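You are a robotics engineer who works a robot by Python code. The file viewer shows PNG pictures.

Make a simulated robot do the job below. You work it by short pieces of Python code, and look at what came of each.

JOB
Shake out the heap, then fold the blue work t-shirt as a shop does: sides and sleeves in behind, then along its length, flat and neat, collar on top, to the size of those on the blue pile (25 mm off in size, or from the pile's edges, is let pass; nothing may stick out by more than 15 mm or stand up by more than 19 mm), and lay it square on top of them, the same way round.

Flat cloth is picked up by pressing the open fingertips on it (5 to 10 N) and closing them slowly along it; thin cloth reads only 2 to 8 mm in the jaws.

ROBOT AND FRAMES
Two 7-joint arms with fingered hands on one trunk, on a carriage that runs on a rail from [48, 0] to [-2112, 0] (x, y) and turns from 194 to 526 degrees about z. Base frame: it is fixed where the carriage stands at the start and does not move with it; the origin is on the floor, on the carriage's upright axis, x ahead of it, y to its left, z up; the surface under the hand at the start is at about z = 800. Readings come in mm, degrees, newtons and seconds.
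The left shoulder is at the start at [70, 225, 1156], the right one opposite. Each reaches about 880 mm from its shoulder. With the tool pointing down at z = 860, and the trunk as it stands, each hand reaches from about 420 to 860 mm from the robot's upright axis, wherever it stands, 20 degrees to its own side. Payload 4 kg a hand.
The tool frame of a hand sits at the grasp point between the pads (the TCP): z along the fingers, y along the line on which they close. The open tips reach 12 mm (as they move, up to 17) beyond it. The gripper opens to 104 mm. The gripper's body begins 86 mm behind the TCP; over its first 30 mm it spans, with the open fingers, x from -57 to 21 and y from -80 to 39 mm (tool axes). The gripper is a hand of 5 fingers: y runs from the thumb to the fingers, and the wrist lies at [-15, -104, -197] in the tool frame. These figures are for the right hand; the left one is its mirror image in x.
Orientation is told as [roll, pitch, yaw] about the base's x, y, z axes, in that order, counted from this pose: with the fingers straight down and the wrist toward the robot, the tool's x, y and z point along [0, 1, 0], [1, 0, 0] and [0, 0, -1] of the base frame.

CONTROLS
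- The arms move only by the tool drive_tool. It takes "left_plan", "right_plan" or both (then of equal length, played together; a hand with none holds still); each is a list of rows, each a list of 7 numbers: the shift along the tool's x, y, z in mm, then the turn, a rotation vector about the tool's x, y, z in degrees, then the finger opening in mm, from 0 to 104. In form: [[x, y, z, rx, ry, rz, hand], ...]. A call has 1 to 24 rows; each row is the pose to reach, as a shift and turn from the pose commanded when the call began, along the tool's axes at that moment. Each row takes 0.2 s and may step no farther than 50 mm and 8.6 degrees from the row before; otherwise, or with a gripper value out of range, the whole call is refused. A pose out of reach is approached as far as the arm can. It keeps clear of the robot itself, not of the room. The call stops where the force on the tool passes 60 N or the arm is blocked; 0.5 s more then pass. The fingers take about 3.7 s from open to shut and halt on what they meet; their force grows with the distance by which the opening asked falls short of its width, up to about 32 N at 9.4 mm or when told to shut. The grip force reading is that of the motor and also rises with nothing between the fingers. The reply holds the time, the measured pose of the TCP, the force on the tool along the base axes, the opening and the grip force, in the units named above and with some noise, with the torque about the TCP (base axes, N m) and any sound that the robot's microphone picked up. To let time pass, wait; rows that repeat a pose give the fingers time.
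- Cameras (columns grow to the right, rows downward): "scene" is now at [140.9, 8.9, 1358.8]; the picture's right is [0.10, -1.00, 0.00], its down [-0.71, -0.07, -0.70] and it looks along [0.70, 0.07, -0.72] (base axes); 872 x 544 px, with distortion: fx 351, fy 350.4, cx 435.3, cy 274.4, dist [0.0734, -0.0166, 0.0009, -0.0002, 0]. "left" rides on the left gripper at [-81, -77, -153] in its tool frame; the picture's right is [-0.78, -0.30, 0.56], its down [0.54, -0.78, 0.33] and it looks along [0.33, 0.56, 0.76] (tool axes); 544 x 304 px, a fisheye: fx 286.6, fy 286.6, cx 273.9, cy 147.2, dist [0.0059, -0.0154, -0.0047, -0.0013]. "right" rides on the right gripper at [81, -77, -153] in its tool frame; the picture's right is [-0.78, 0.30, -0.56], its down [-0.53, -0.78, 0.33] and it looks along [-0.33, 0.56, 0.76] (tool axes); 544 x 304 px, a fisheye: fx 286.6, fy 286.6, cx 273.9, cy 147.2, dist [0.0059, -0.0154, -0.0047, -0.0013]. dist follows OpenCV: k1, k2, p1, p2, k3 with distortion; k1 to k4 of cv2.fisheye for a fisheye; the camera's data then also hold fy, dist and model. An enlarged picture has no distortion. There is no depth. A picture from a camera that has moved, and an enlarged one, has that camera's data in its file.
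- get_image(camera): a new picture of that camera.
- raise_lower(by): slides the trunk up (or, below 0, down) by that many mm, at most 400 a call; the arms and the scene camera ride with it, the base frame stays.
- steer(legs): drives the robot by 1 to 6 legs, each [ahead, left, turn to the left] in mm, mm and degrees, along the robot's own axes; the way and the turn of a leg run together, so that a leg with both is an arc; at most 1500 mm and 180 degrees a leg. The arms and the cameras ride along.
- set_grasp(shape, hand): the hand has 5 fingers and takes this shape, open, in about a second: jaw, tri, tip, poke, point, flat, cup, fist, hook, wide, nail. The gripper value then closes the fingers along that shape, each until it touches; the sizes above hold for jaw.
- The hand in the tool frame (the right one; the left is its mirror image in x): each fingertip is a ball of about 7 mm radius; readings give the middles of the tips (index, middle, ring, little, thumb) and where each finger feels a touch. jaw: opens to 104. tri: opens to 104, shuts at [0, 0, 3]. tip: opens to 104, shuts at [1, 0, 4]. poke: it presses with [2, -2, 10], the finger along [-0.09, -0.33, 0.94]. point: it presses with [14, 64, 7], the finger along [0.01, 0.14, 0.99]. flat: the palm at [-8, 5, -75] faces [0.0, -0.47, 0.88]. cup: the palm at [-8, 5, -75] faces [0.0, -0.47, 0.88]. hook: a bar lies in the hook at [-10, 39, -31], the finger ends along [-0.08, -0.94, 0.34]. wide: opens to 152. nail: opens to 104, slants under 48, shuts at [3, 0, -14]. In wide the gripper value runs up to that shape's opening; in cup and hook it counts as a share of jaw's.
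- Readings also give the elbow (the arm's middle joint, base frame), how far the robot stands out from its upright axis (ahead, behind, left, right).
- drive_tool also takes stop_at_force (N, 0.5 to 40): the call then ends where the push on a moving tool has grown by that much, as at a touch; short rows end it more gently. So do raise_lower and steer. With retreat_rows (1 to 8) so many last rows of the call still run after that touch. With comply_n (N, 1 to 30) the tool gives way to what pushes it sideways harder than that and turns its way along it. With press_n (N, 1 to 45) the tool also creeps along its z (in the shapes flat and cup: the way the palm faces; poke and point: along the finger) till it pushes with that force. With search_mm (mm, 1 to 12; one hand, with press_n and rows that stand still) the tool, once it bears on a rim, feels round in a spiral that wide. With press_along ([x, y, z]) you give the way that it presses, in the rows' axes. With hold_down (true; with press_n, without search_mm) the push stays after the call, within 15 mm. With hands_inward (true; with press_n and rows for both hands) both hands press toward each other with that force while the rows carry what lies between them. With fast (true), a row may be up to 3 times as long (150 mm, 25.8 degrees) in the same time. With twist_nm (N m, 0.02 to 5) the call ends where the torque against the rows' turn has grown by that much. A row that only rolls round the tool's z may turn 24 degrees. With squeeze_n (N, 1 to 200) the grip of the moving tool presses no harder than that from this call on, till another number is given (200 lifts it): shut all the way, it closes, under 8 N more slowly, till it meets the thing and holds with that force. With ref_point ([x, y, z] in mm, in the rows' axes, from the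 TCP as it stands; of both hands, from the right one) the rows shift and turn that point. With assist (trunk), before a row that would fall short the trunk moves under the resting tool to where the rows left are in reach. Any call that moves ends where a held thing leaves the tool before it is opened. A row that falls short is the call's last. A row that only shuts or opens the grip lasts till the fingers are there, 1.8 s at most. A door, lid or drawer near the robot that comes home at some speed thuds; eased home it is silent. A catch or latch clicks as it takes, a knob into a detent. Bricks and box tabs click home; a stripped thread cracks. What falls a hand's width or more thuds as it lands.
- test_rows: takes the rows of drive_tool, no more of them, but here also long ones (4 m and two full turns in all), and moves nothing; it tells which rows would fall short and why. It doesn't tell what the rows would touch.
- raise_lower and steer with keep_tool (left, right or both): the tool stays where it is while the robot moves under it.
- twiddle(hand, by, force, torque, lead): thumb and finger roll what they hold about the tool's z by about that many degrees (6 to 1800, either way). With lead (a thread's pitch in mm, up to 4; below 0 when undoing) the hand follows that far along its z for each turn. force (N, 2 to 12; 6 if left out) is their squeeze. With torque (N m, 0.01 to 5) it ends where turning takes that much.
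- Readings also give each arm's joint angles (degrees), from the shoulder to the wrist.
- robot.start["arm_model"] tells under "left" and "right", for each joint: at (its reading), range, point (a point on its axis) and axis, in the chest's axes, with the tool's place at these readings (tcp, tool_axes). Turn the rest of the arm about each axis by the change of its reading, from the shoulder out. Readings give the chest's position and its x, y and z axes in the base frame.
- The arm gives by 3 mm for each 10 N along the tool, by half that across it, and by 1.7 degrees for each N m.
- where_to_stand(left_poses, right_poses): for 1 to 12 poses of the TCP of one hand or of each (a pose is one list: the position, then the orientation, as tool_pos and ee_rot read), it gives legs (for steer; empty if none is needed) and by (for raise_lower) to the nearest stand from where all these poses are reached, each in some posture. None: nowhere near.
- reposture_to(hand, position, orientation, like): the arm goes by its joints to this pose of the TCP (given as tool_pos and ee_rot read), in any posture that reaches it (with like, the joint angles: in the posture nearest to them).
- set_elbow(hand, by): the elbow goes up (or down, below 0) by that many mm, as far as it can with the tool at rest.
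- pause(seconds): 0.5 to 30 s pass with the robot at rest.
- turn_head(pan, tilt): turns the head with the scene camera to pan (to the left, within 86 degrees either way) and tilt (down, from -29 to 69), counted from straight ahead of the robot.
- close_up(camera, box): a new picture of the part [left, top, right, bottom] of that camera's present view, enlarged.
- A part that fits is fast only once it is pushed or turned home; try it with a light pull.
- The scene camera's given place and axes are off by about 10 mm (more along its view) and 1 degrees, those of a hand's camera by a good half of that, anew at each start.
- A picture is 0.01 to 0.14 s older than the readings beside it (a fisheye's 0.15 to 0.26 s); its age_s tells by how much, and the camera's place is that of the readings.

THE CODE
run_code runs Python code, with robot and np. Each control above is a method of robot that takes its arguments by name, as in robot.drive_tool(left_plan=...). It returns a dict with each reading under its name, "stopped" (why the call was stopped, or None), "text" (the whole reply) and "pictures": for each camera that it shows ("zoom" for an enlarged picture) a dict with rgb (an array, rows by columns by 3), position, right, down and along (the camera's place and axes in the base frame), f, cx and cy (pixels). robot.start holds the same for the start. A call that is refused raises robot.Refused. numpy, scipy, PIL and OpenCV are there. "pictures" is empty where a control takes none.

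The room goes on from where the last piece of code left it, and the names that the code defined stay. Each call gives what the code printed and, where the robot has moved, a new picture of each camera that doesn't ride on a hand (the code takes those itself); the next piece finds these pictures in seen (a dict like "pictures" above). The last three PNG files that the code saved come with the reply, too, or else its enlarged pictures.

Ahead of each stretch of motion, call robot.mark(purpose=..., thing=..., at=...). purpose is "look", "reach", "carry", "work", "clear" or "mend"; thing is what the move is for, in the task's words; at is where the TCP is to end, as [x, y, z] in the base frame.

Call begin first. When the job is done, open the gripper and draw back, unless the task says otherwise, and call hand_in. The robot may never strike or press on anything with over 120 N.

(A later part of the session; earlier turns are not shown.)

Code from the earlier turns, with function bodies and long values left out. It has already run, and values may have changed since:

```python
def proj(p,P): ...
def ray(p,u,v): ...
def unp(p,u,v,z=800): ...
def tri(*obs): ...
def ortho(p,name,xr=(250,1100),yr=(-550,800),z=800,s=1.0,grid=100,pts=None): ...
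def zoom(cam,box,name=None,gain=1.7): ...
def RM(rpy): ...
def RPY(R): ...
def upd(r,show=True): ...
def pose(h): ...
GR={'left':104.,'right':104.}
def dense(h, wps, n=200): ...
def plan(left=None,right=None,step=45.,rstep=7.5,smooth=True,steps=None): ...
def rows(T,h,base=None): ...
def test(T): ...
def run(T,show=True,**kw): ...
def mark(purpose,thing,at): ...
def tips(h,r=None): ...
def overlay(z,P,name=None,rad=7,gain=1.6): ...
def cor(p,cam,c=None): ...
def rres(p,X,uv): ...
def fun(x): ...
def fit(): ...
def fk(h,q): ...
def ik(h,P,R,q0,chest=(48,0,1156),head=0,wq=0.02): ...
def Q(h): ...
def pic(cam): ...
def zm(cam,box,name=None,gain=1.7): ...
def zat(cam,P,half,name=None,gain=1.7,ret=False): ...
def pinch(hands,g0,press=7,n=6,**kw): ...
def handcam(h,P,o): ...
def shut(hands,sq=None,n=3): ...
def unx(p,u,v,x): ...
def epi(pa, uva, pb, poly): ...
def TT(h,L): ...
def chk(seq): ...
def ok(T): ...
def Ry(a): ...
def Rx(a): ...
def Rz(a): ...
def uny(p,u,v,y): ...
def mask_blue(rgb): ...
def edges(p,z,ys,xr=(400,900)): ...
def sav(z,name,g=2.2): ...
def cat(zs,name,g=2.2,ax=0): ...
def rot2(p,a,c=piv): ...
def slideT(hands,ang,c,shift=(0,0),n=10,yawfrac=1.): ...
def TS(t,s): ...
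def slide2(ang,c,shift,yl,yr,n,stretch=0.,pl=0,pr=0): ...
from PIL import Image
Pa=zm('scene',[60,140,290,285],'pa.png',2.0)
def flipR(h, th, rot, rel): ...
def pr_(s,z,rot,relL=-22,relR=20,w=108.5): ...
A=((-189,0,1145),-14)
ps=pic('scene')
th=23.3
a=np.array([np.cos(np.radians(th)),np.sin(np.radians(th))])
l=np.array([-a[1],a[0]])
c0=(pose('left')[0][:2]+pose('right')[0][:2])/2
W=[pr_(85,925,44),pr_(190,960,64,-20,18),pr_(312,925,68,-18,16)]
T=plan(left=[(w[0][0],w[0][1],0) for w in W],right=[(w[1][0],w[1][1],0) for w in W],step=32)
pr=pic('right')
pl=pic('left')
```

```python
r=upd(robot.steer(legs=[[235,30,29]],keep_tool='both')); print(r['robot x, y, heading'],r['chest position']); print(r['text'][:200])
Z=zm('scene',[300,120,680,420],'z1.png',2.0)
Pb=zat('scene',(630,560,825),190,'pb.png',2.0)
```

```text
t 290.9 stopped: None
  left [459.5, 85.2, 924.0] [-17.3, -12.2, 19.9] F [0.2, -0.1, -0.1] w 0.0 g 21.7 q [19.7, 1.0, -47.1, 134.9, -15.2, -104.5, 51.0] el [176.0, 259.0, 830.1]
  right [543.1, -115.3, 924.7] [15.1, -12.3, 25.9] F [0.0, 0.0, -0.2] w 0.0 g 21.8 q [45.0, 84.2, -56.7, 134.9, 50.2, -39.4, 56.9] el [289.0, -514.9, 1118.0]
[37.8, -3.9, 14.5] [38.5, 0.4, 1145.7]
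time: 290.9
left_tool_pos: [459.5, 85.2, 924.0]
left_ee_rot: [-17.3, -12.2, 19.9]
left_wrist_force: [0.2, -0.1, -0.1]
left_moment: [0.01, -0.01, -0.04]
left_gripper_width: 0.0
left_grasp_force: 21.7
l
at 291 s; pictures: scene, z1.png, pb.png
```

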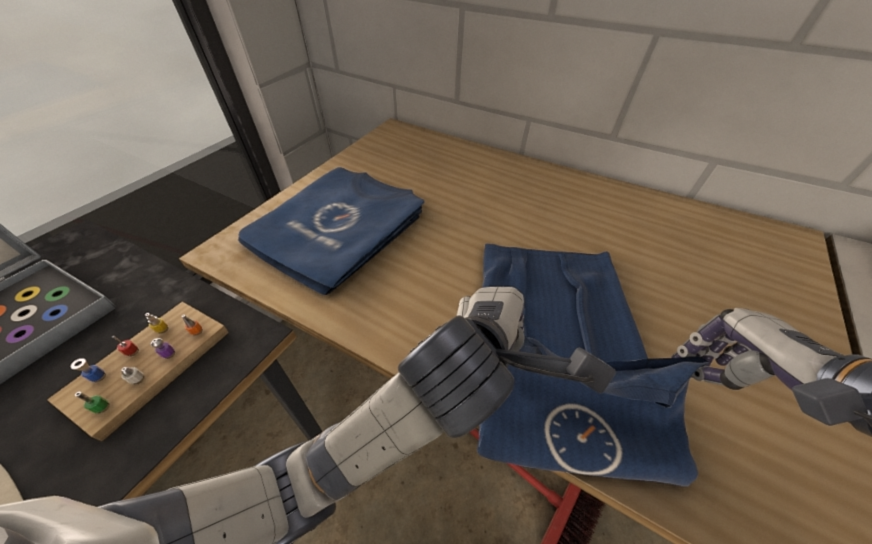

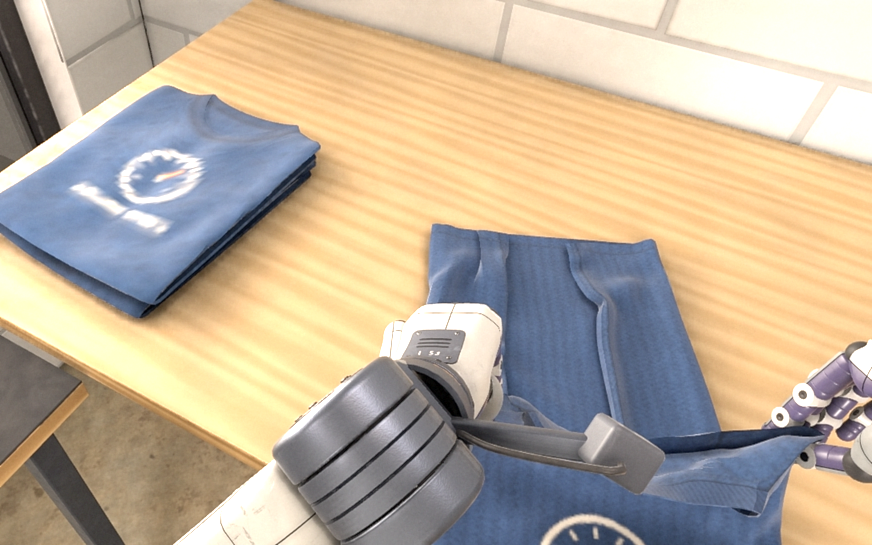

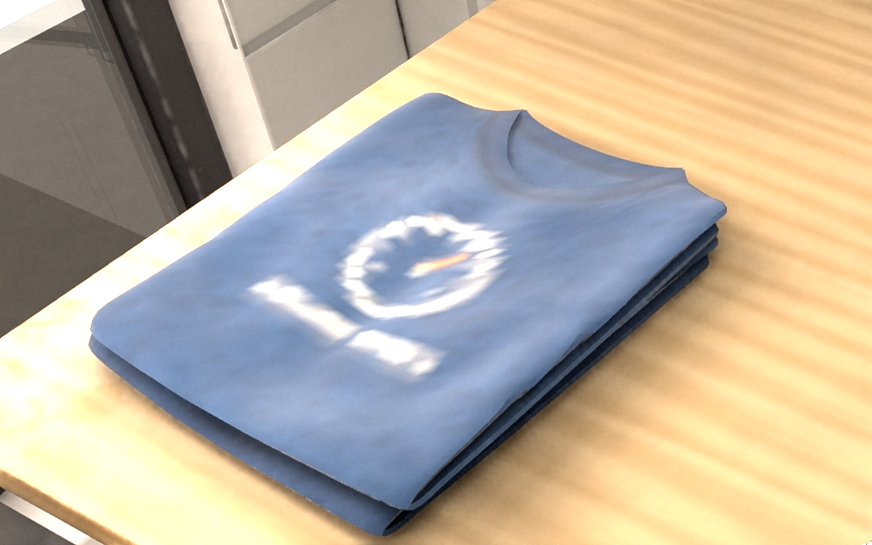

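```python
PL={}
for nm,ua,ub in [('nearL',(67,405),(91,330)),('nearR',(548,445),(411,509)),('farR',(765,115),(727,209)),('farR2',(766,135),(718,229)),('farR3',(769,152),(718,244)),('farR4',(767,170),(708,263)),('farL',(385,94),(435,93)),('neckL',(501,88),(524,110)),('neckR',(703,95),(683,169)),('nearL_b',(70,433),(89,346)),('nearR_b',(530,483),(385,535)),('needle',(447,252),(415,271))]:
    X,e=tri((Pa,*ua),(Pb,*ub)); PL[nm]=X; print(nm,X.round(),e)
Hb=zm('scene',[465,225,655,345],'hb.png',2.0)
```

```text
nearL [468. 680. 846.] [0.7, 0.7]
nearR [466. 437. 824.] [0.2, 0.2]
farR [786. 422. 827.] [0.8, 0.8]
farR2 [768. 418. 822.] [1.6, 1.6]
farR3 [771. 421. 806.] [0.7, 0.7]
farR4 [750. 416. 806.] [1.0, 1.0]
farL [789. 682. 836.] [0.0, 0.0]
neckL [817. 620. 826.] [0.6, 0.6]
neckR [814. 476. 824.] [0.6, 0.6]
nearL_b [471. 698. 822.] [0.3, 0.3]
nearR_b [454. 449. 807.] [0.4, 0.4]
needle [619. 559. 834.] [0.2, 0.2]
at 291 s; pictures: hb.png
```

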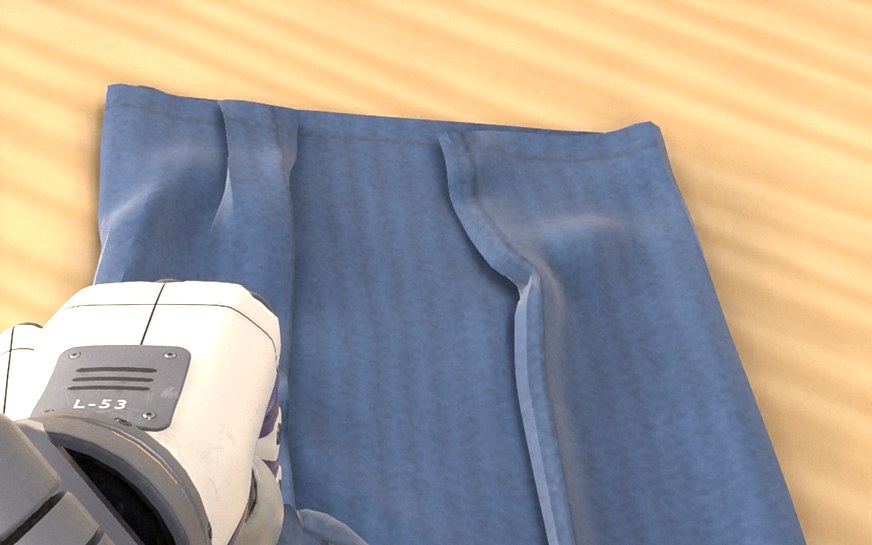

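```python
def sl(P): d=np.array(P[:2])-c0; return np.round([d@a,d@l],1)
for nm,uv,z in [('hemL',(108,85),815),('hemL2',(170,93),808),('hemM1',(300,110),803),('hemM2',(440,121),803),('hemM3',(595,131),803),('hemR',(655,122),818),('edgeL',(100,220),808),('edgeR',(690,215),808),('edgeR',(760,420),808),('edgeR',(803,540),808)]:
    X=unp(Hb,*uv,z); print(nm,X.round(),sl(X))
pr=pic('right'); pl=pic('left')
print('hemR tri',tri((Hb,655,122),(pr,457/1.5,(595-456)/1.5),(pl,545/1.5,52/1.5)))
print('hemL tri',tri((Hb,112,85),(pr,263/1.5,(503-456)/1.5),(pl,353/1.5,146/1.5)))
for h in ('left','right'): print(h,sl(pose(h)[0]),[sl(t) for t in tips(h)[[0,1,4]]])
zr=zm('right',[230,130,380,280],'zr.png',1.5); zl=zm('left',[220,110,370,260],'zl.png',1.5)
```

```text
hemL [733. 237. 815.] [619.2 139.1]
hemL2 [751. 210. 808.] [624.5 108. ]
hemM1 [777. 152. 803.] [625.1  43.7]
hemM2 [804.  89. 803.] [625.2 -24. ]
hemM3 [835.  22. 803.] [626.8 -98.5]
hemR [837.  -1. 818.] [ 620.2 -120.2]
edgeL [656. 206. 808.] [536.2 141.3]
edgeR [794. -29. 808.] [ 570.2 -128.8]
edgeR [690. -76. 808.] [ 455.6 -130.8]
edgeR [ 639. -100.  808.] [ 399.1 -132.5]
hemR tri (array([839.59,  -3.63, 813.73]), [3.0, 1.8, 4.7])
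hemL tri (array([738.83, 234.68, 810.44]), [1.9, 2.2, 3.2])
left [307.5 108.2] [array([313.2, 102.3]), array([312.9, 117.6]), array([297.5, 107.9])]
right [ 305. -109.] [array([ 305.7, -101.7]), array([ 307.1, -120.2]), array([ 291.3, -109.4])]
at 291 s; pictures: zr.png, zl.png
```

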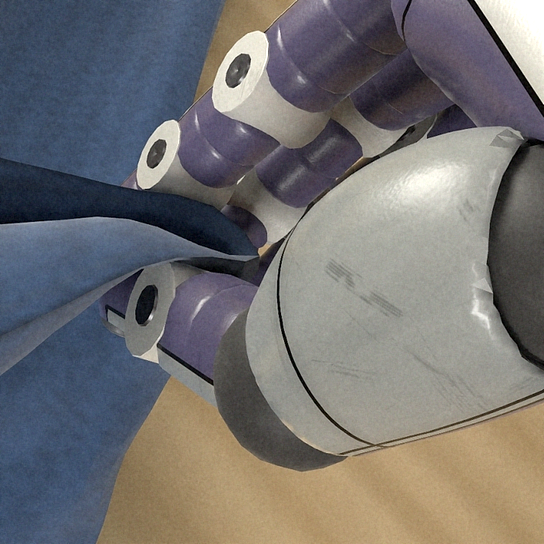

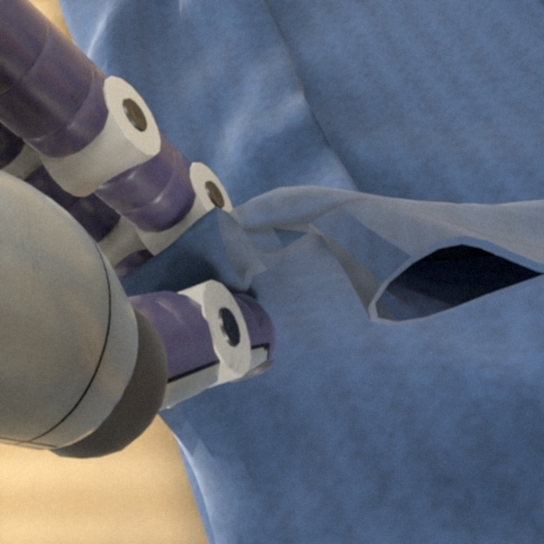

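```python
def pr2(s,z,rot,relL,relR,lc=7,w=109.):
    c=c0+a*s+l*lc
    return (np.r_[c+l*w,z],flipR('left',th,rot,relL)),(np.r_[c-l*w,z],flipR('right',th,rot,relR))
W=[pr2(430,895,86,-15,14,5),pr2(525,862,100,-12,12),pr2(570,838,104,-11,11)]
T=plan(left=[(w[0][0],w[0][1],0) for w in W],right=[(w[1][0],w[1][1],0) for w in W],step=28)
mark('work','blue work t-shirt (fold along its length)',W[-1][1][0])
if ok(T): run(T)
Z=zm('scene',[420,190,720,440],'z1.png',2.0)
pr=pic('right'); pl=pic('left')
Image.fromarray(np.clip(np.concatenate([pl['rgb'],pr['rgb']],0)*1.5,0,255).astype(np.uint8)).resize((816,912)).save('lr.png')
```

```text
t 293.7 stopped: None
  left [696.9, 195.7, 838.1] [-11.5, 23.9, 21.1] F [-0.3, -0.4, 0.2] w 0.0 g 22.4 q [64.8, 3.4, -47.1, 48.9, 42.6, -83.5, 43.8] el [353.0, 319.0, 1014.0]
  right [783.3, -4.5, 838.8] [11.7, 23.8, 25.5] F [0.1, 0.0, -0.3] w 0.0 g 22.2 q [75.8, 14.5, -64.0, 28.6, 73.6, -74.7, 4.9] el [495.0, -185.0, 1073.0]
at 294 s; pictures: scene, z1.png, lr.png
```

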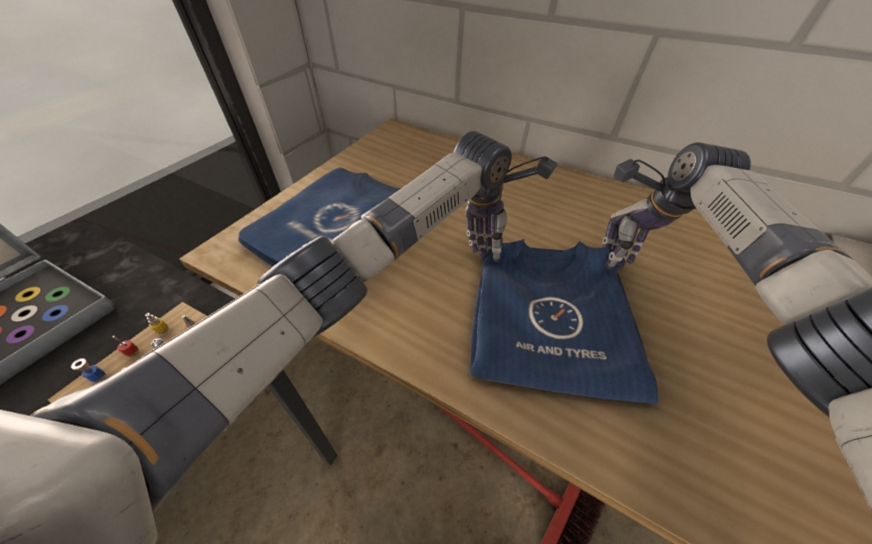

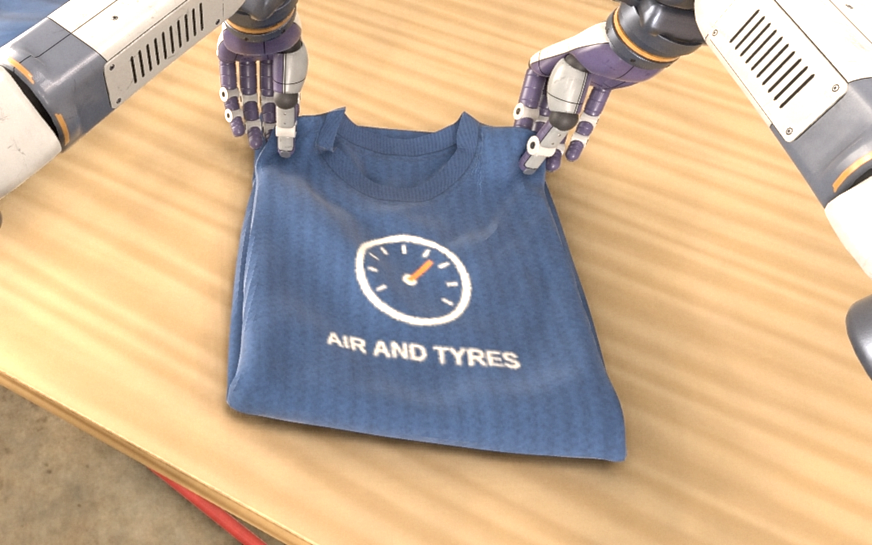

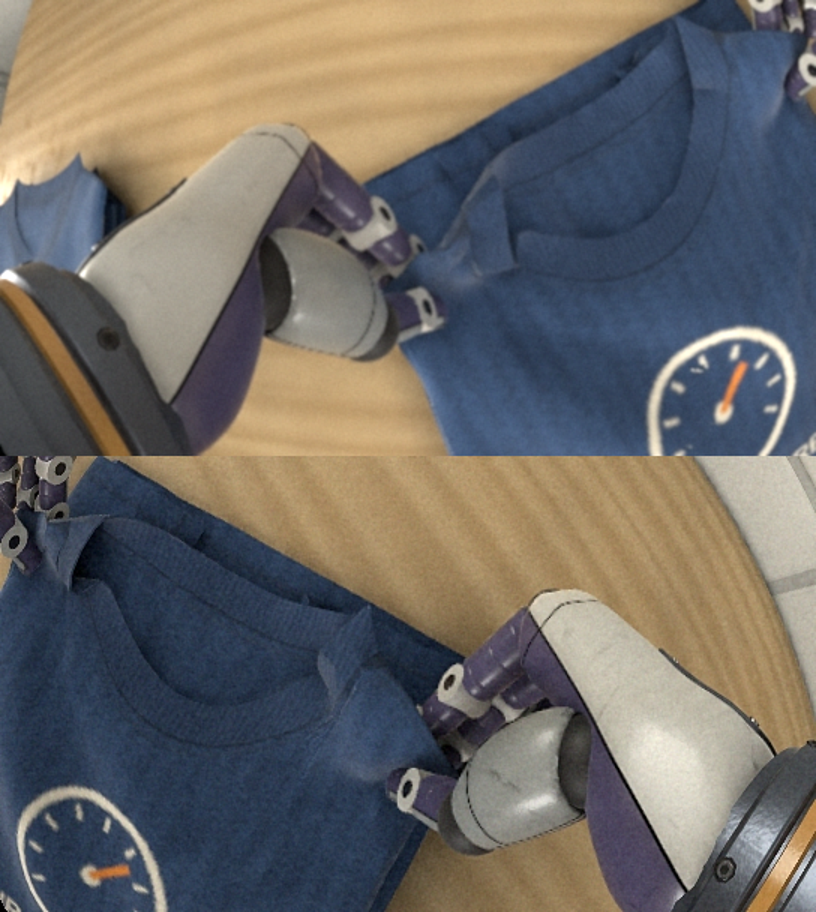

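```python
for nm,uv,z in [('foldL',(228,405),812),('foldM',(420,440),812),('foldR',(624,460),812),('edgeL',(232,300),808),('edgeL top',(245,290),820),('edgeR',(590,300),808),('edgeRtop',(580,300),820),('edgeR',(606,370),812)]:
    X=unp(Z,*uv,z); print(nm,X.round(),sl(X))
for p_,uvs,off in ((pl,[(450,140),(560,85),(640,42)],0),(pr,[(200,513),(300,565),(400,618)],456)):
    for uv in uvs:
        X=unp(p_,uv[0]/1.5,(uv[1]-off)/1.5,803); print('hem',X.round(),sl(X))
X,e=tri((Z,466,112),(pl,677/1.5,17/1.5),(pr,368/1.5,(606-456)/1.5)); print('neckR',X.round(),sl(X),e)
X,e=tri((Z,345,107),(pl,497/1.5,160/1.5),(pr,105/1.5,(517-456)/1.5)); print('neckL',X.round(),sl(X),e)
X,e=tri((Z,411,279),(pl,725/1.5,410/1.5),(pr,92/1.5,(873-456)/1.5)); print('hub',X.round(),sl(X),e)
for h in ('left','right'): print(h,sl(pose(h)[0]),[(sl(t),t[2].round()) for t in tips(h)[[0,1,2,4]]])
Zc_=zm('scene',[465,215,645,300],'z2.png',2.2)
```

```text
foldL [439. 133. 812.] [307.6 160. ]
foldM [483.   1. 812.] [295.6  21.2]
foldR [ 540. -130.  812.] [ 296.3 -121.7]
edgeL [527. 171. 808.] [403.3 159.9]
edgeL top [533. 163. 820.] [406.2 150.4]
edgeR [675. -89. 808.] [ 436.3 -137.4]
edgeRtop [660. -79. 820.] [ 426.6 -121.8]
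edgeR [ 609. -109.  812.] [ 368.3 -129.5]
hem [771. 179. 803.] [630.9  70.8]
hem [793. 116. 803.] [626.1   4.4]
hem [814.  64. 803.] [624.9 -51.9]
hem [774. 162. 803.] [627.   54.3]
hem [801. 103. 803.] [628.3 -10.7]
hem [826.  49. 803.] [630.3 -69.8]
neckR [804.  59. 849.] [613.7 -52.4] [0.1, 0.1, 0.1]
neckL [739. 156. 863.] [592.6  62.9] [2.8, 4.5, 3.2]
hub [614.  47. 818.] [433.7  11.9] [0.7, 0.5, 0.8]
left [569.3 115.8] [(array([571.9, 110.6]), np.float64(832.0)), (array([568.7, 126.5]), np.float64(829.0)), (array([567.9, 143.2]), np.float64(832.0)), (array([557.6, 115.7]), np.float64(839.0))]
right [ 569.4 -102.3] [(array([569. , -95.1]), np.float64(837.0)), (array([ 567.2, -114.1]), np.float64(833.0)), (array([ 568. , -129.5]), np.float64(833.0)), (array([ 555.5, -102.6]), np.float64(843.0))]
at 294 s; pictures: z2.png
```

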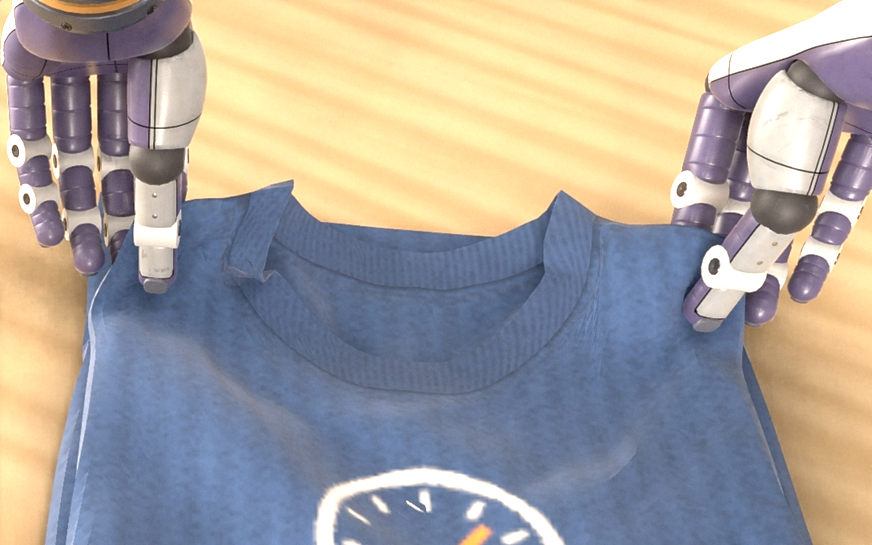

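```python
e1=zm('scene',[440,240,540,400],'e1.png',2.2); e2=zm('scene',[590,250,690,420],'e2.png',2.2)
ps=pic('scene'); ortho(ps,'o.png',xr=(350,900),yr=(-250,350),z=812,s=1.5,grid=50)
```

```text
at 294 s; pictures: e1.png, e2.png, o.png
```

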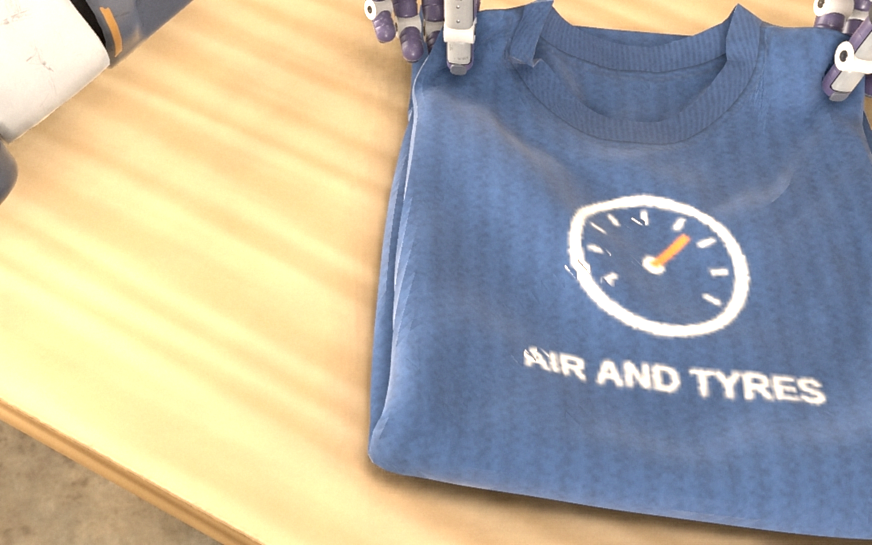

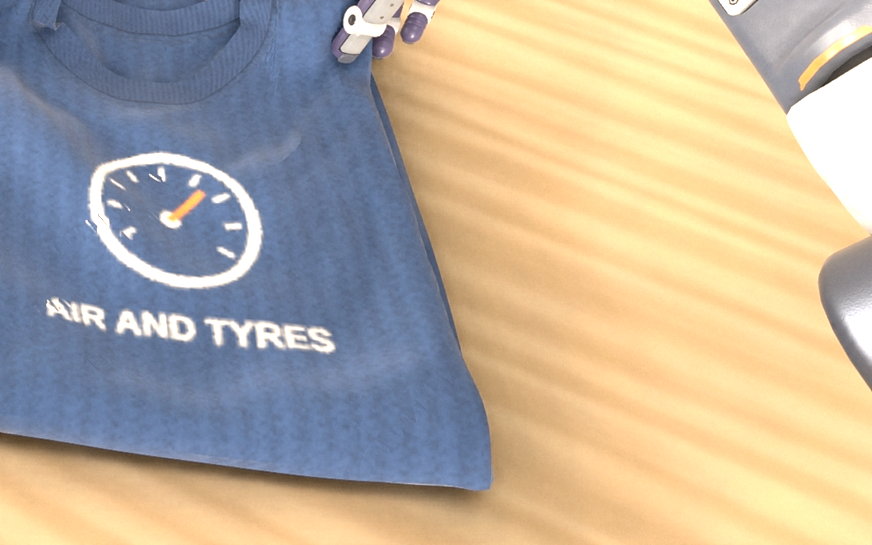

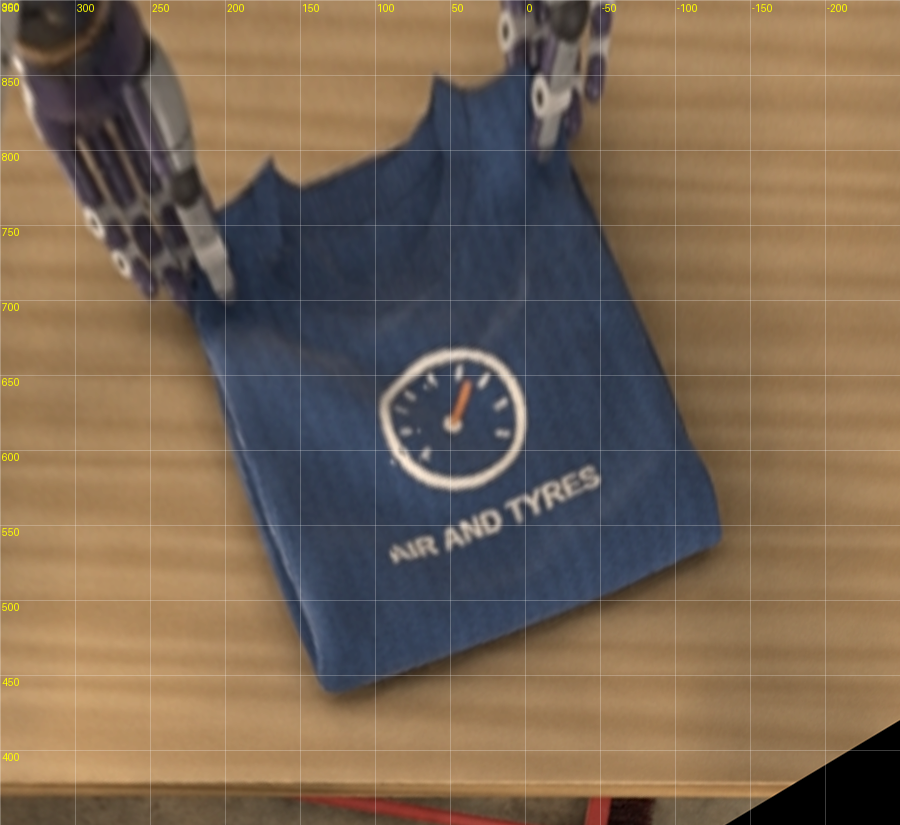

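```python
w=pr2(589,831,93,-10,10,8,110)
T=plan(left=[(w[0][0],w[0][1],0)],right=[(w[1][0],w[1][1],0)],step=8,smooth=False)
if ok(T):
    run(T,True)
    mark('clear','blue work t-shirt',np.r_[c0+a*665-l*102,885])
    r=robot.drive_tool(left_plan=[[0,0,0,0,0,0,22.]],right_plan=[[0,0,0,0,0,0,22.]]); GR['left']=GR['right']=22.; upd(r)
    for h in ('left','right'): print(h,[(sl(t),t[2].round()) for t in tips(h)[[0,1,2,4]]])
Zc_=zm('scene',[465,215,645,300],'z2.png',2.2)
```

```text
t 295.5 stopped: None
  left [714.3, 205.3, 830.9] [-10.3, 12.6, 21.8] F [-0.5, -0.5, 1.1] w 0.0 g 21.6 q [61.5, 6.2, -49.8, 56.9, 35.1, -76.8, 48.0] el [340.0, 332.0, 996.0]
  right [801.7, 3.8, 830.3] [10.4, 12.9, 25.1] F [0.1, -0.6, 0.2] w 0.0 g 22.1 q [71.3, 20.4, -63.5, 42.0, 69.8, -64.4, 10.0] el [489.0, -221.0, 1051.0]
t 297.4 stopped: None
  left [715.1, 206.0, 830.8] [-10.3, 12.7, 21.8] F [0.0, -0.2, 0.1] w 23.8 g 0.0 q [61.6, 6.1, -49.8, 56.6, 35.1, -76.7, 47.9] el [340.0, 332.0, 996.0]
  right [800.9, 3.6, 830.5] [10.4, 12.9, 25.2] F [0.6, -0.5, -0.2] w 23.0 g 0.0 q [71.3, 20.7, -63.5, 42.6, 69.7, -64.5, 10.3] el [489.0, -223.0, 1051.0]
left [(array([607. , 111.1]), np.float64(824.0)), (array([606.7, 127.7]), np.float64(821.0)), (array([608.2, 145.4]), np.float64(822.0)), (array([570.3, 117.8]), np.float64(833.0))]
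right [(array([605.4, -94.5]), np.float64(824.0)), (array([ 605.1, -110.7]), np.float64(821.0)), (array([ 606.2, -128.8]), np.float64(822.0)), (array([ 569.1, -102.2]), np.float64(832.0))]
at 297 s; pictures: scene, z2.png
```

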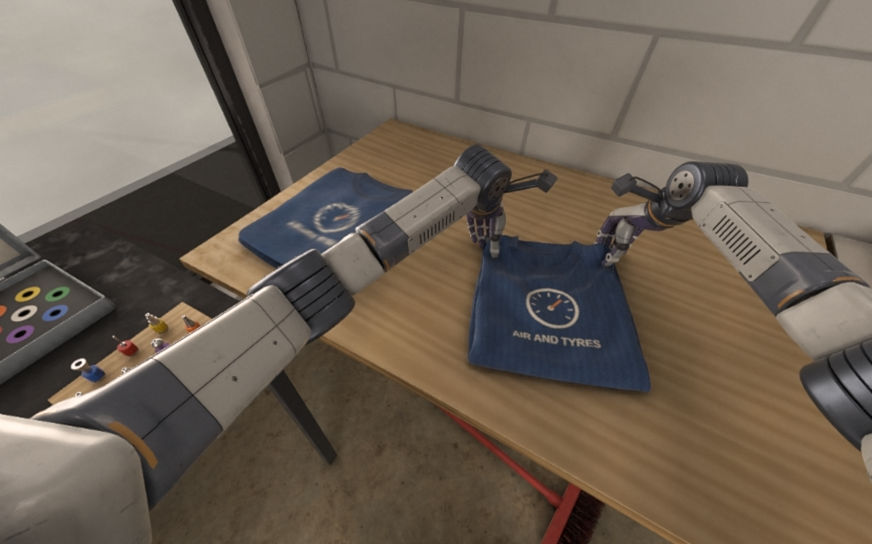

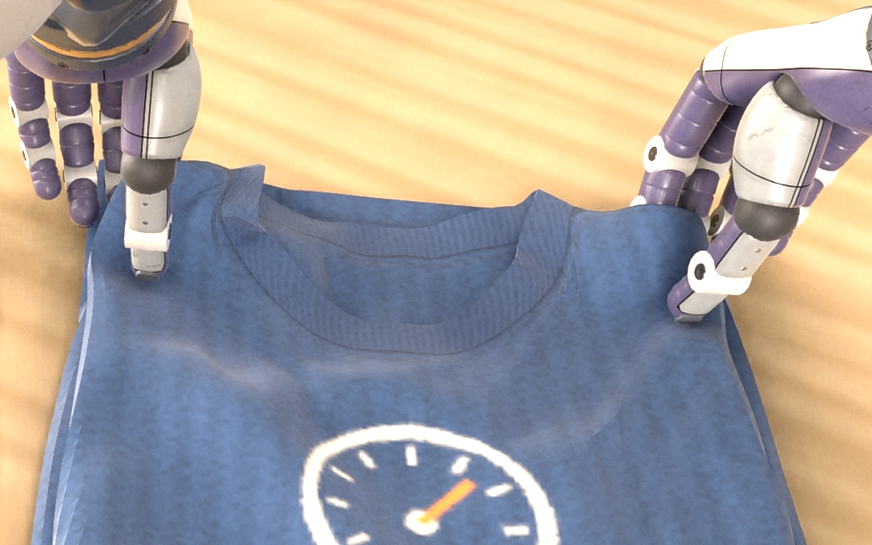

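```python
pr=pic('right'); pl=pic('left')
Image.fromarray(np.clip(np.concatenate([pl['rgb'],pr['rgb']],0)*1.5,0,255).astype(np.uint8)).resize((1088,1216)).save('lr.png')
for nm,uv,z in [('hub',(421,521),818),('hem',(300,190),803),('hem',(480,205),803),('backneck',(400,229),814),('neckR',(538,190),820),('neckL',(263,164),825)]:
    X=unp(Zc_,*uv,z); print(nm,X.round(),sl(X))
ps=pic('scene')
for uv in [(470,363),(560,377),(650,390)]: X=unp(ps,*uv,812); print('fold',X.round(),sl(X))
```

```text
hub [631.  60. 818.] [454.9  17.2]
hem [801. 165. 803.] [652.6  46.1]
hem [833.  90. 803.] [651.9 -35.3]
backneck [786. 116. 814.] [619.7   6.8]
neckR [835.  69. 820.] [645.8 -55.3]
neckL [784. 181. 825.] [643.3  67.6]
fold [457. 142. 812.] [328.2 161.7]
fold [508.   7. 812.] [320.7  16.9]
fold [ 557. -119.  812.] [ 316.3 -117.6]
at 297 s; pictures: lr.png
```

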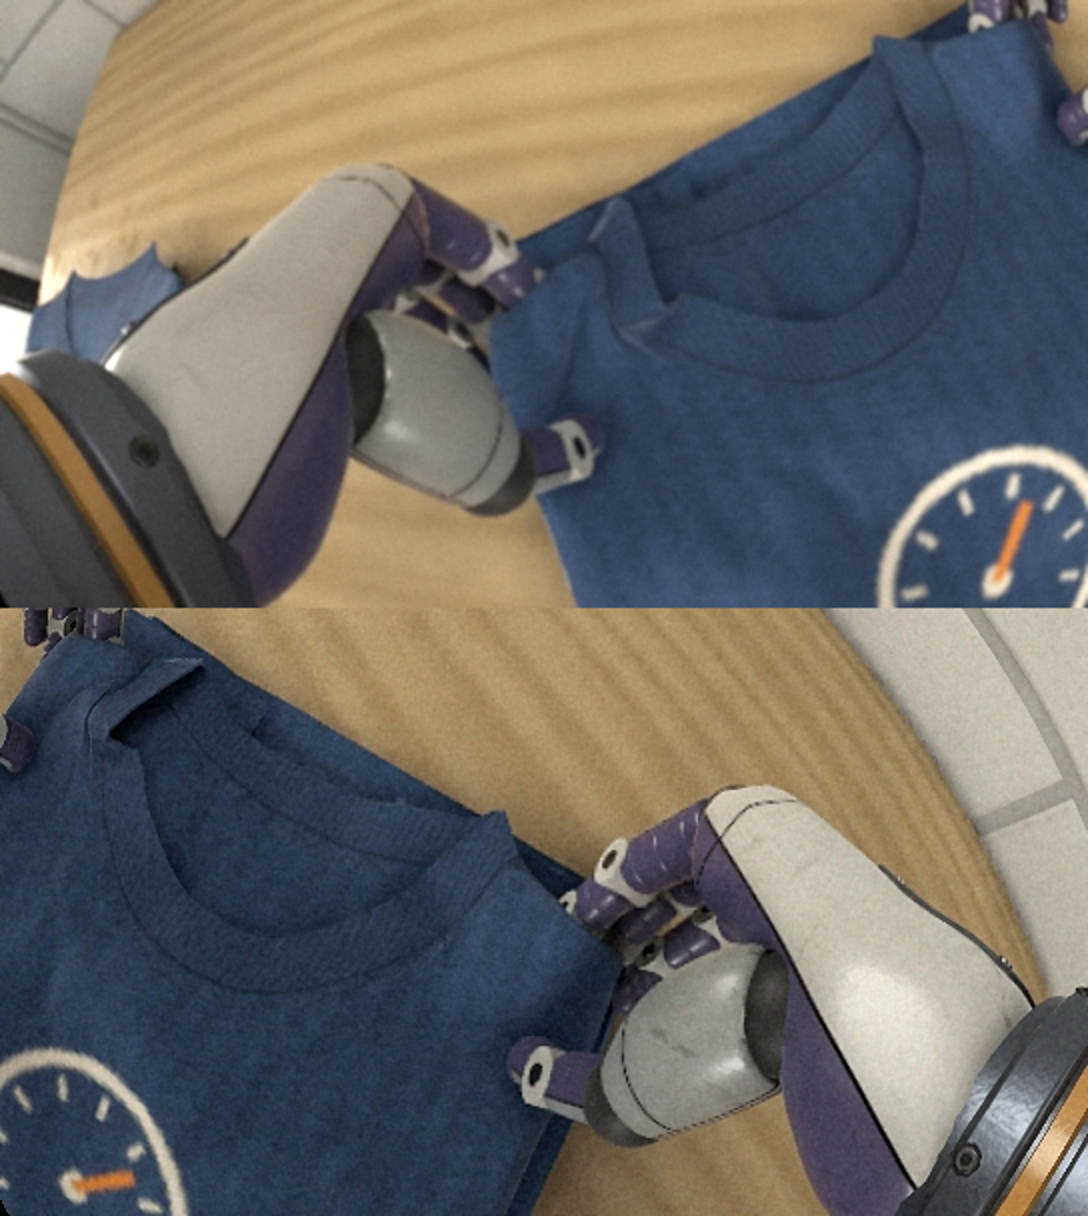

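```python
ps0=pic('scene'); Zt0=zm('scene',[455,225,675,400],'z0.png',2.0)
mark('mend','blue work t-shirt (bring the collar up to the hem)',np.r_[c0+a*612-l*102,833])
r=shut(['left','right'],22,3)
W=[pr2(574,885,93,-10,10,8,110),pr2(586,915,93,-10,10,8,110)]
T=plan(left=[(w[0][0],w[0][1],0) for w in W],right=[(w[1][0],w[1][1],0) for w in W],step=16)
if ok(T): run(T)
Zt1=zm('scene',[455,225,675,400],'z1.png',2.0)
pr=pic('right'); pl=pic('left')
Image.fromarray(np.clip(np.concatenate([pl['rgb'],pr['rgb']],0)*1.5,0,255).astype(np.uint8)).resize((1088,1216)).save('lr.png')
```

```text
t 299.4 stopped: None
  left [715.0, 205.8, 831.0] [-10.3, 12.7, 21.9] F [-0.4, -0.9, 0.6] w 0.0 g 21.6 q [61.6, 6.1, -49.8, 56.6, 35.1, -76.7, 47.9] el [340.0, 332.0, 996.0]
  right [800.9, 3.3, 830.5] [10.4, 12.9, 25.1] F [0.7, 0.0, -0.1] w 0.0 g 21.9 q [71.3, 20.7, -63.5, 42.5, 69.7, -64.5, 10.3] el [489.0, -223.0, 1051.0]
t 301.3 stopped: None
  left [710.6, 204.4, 914.6] [-10.3, 13.2, 21.4] F [-0.1, -0.6, -0.3] w 0.0 g 21.9 q [67.8, 7.0, -48.0, 61.2, 38.7, -86.3, 48.4] el [353.0, 341.0, 1031.0]
  right [798.0, 1.9, 914.8] [10.2, 12.9, 25.0] F [0.1, 0.0, -0.4] w 0.0 g 22.1 q [77.7, 23.6, -63.6, 48.8, 71.2, -72.6, 14.6] el [496.0, -238.0, 1087.0]
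at 302 s; pictures: scene, z0.png, z1.png, lr.png
```

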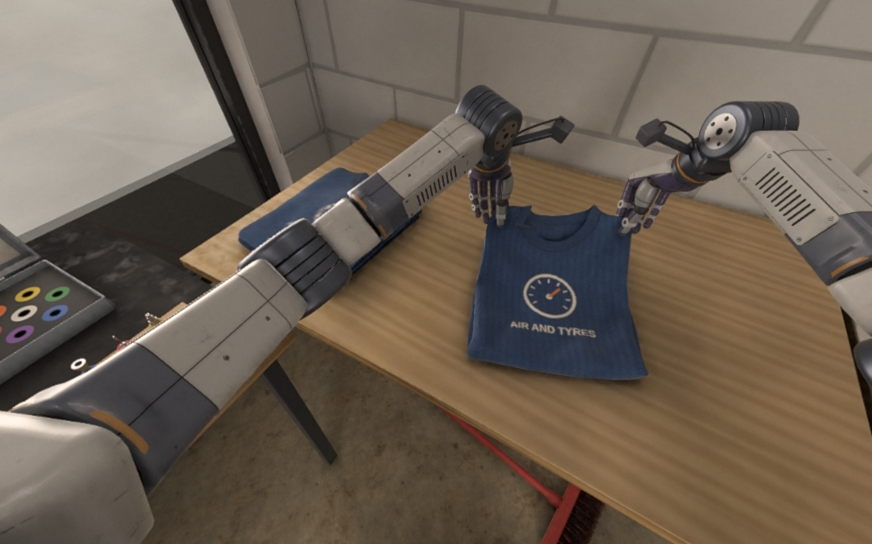

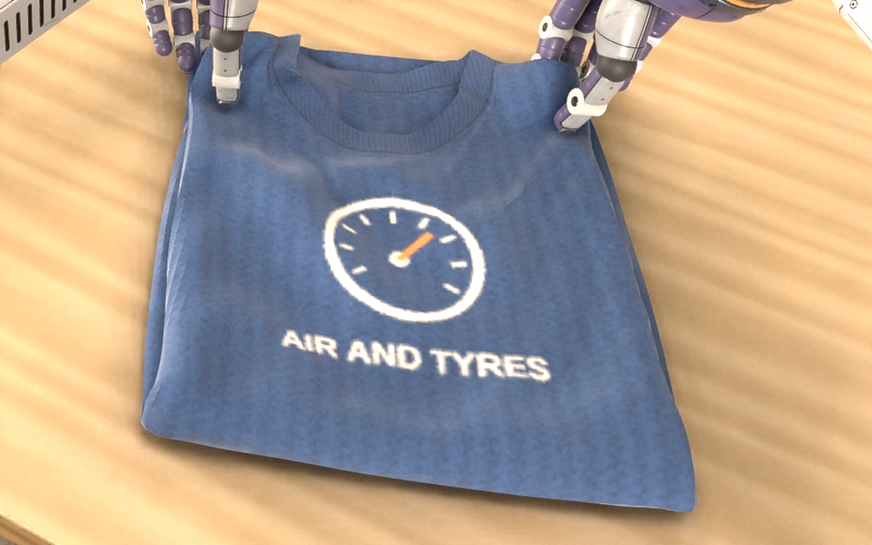

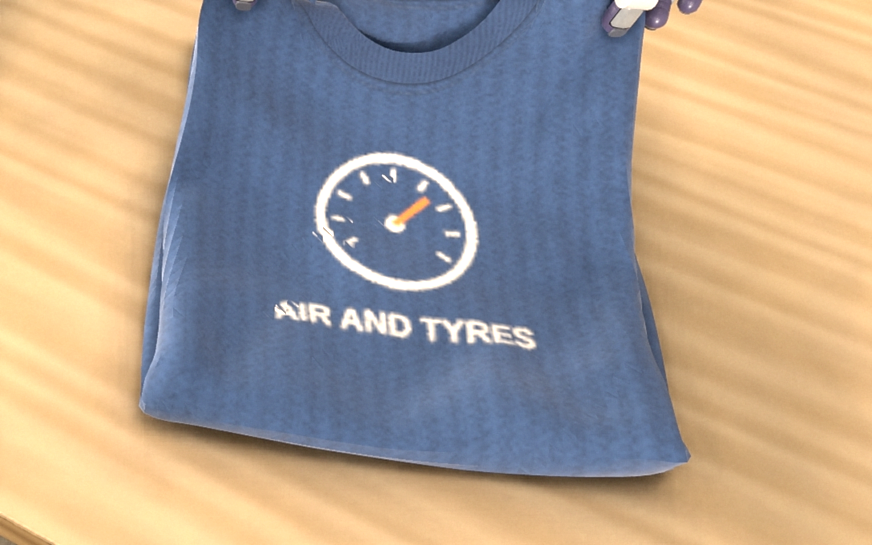

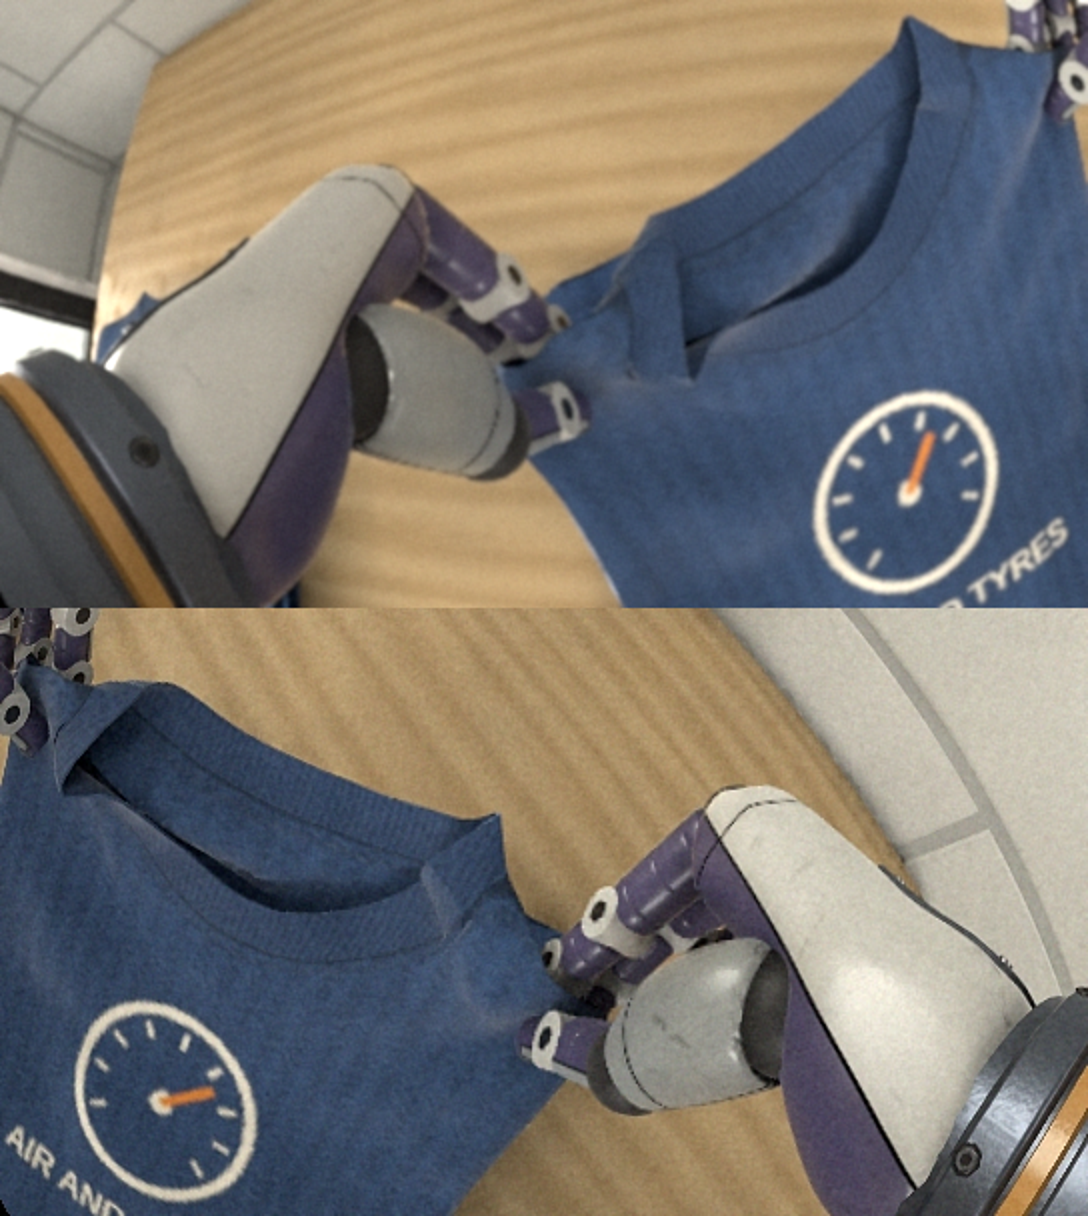

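```python
for Zz,pts in ((Zt0,dict(fL=(143,425),fM=(420,478),fR=(694,510),A=(283,346),S=(548,378),hub=(400,259))),(Zt1,dict(fL=(140,408),fM=(420,462),fR=(690,460),fR2=(650,476),A=(274,316),S=(535,346),hub=(395,223)))):
    print({k:sl(unp(Zz,*v,816 if k[0]!='f' else 812)).tolist() for k,v in pts.items()})
X,e=tri((Zt1,395,223),(pl,909/2,493/2),(pr,161/2,(1102-608)/2)); print('hub',X.round(),sl(X),e)
X,e=tri((Zt1,535,346),(pl,1066/2,535/2)); print('S',X.round(),sl(X),e)
# hem line as it was
for nm,p_ in (('l',pl),('r',pr)): print(nm,[ (proj(p_,np.r_[c0+a*651+l*ll,803])*2).round().tolist() for ll in (140,70,0,-70,-120)])
cat([zm('left',[220,60,400,200],None,1),zm('right',[200,60,380,200],None,1)],'zz.png',2.0,1)
```

```text
{'fL': [331.5, 164.9], 'fM': [316.8, 20.4], 'fR': [314.3, -117.2], 'A': [386.9, 88.7], 'S': [382.3, -56.4], 'hub': [456.1, 15.9]}
{'fL': [341.3, 166.9], 'fM': [325.8, 19.2], 'fR': [342.5, -123.1], 'fR2': [330.9, -99.6], 'A': [406.5, 93.0], 'S': [402.5, -53.3], 'hub': [483.7, 15.8]}
hub [652.  70. 823.] [477.7  17.8] [0.5, 0.7, 1.1]
S [609. -25. 818.] [401.2 -52. ] [0.4, 0.4]
l [[538.0, 317.0], [648.0, 251.0], [758.0, 185.0], [857.0, 125.0], [917.0, 88.0]]
r [[172.0, 98.0], [262.0, 150.0], [367.0, 212.0], [481.0, 277.0], [561.0, 323.0]]
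at 302 s; pictures: zz.png
```

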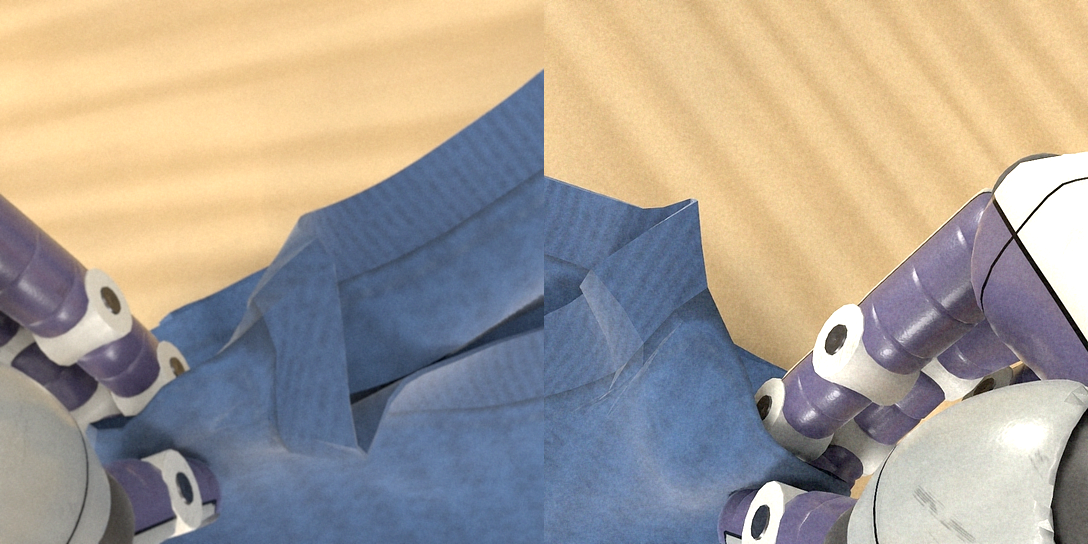

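```python
W=[pr2(603,875,93,-10,10,8,110),pr2(612,847,93,-10,10,8,110),pr2(614,833,91,-10,10,8,110)]
T=plan(left=[(w[0][0],w[0][1],0) for w in W],right=[(w[1][0],w[1][1],0) for w in W],step=15)
if ok(T):
    run(T,True)
    mark('clear','blue work t-shirt',np.r_[c0+a*690-l*102,880])
    r=robot.drive_tool(left_plan=[[0,0,0,0,0,0,22.]],right_plan=[[0,0,0,0,0,0,22.]]); GR['left']=GR['right']=22.; upd(r,False)
    W=[pr2(628,834,76,-8,8,8,110),pr2(655,831,68,-8,8,8,110),pr2(684,829,66,-8,8,8,110),pr2(690,875,62,-8,8,8,112)]
    T=plan(left=[(w[0][0],w[0][1],24) for w in W],right=[(w[1][0],w[1][1],24) for w in W],step=16,smooth=False)
    if ok(T): run(T)
Zt1=zm('scene',[455,205,675,400],'z1.png',2.0)
pr=pic('right'); pl=pic('left')
Image.fromarray(np.clip(np.concatenate([pl['rgb'],pr['rgb']],0)*1.5,0,255).astype(np.uint8)).resize((1088,1216)).save('lr.png')
```

```text
t 303.2 stopped: None
  left [737.7, 215.7, 833.7] [-10.0, 10.7, 21.4] F [-0.4, -0.7, 0.7] w 0.0 g 22.0 q [64.1, 4.0, -49.5, 49.4, 34.8, -72.5, 44.5] el [350.0, 322.0, 1010.0]
  right [824.3, 13.9, 833.3] [9.8, 10.8, 25.1] F [0.1, -0.2, 0.3] w 0.0 g 21.7 q [73.7, 15.1, -62.3, 31.3, 69.9, -61.4, 4.2] el [492.0, -189.0, 1062.0]
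t 307.2 stopped: None
  left [806.5, 248.0, 874.7] [-7.7, -18.3, 21.8] F [0.1, -0.3, 0.0] w 24.6 g 0.1 q [62.9, 6.8, -55.5, 54.8, 12.1, -53.8, 56.7] el [342.0, 336.0, 1000.9]
  right [895.0, 41.3, 874.6] [7.9, -18.2, 24.4] F [-0.2, 0.0, -0.4] w 23.5 g 0.1 q [69.7, 19.6, -61.9, 41.6, 62.1, -33.2, 9.0] el [486.0, -217.0, 1041.0]
at 307 s; pictures: scene, z1.png, lr.png
```

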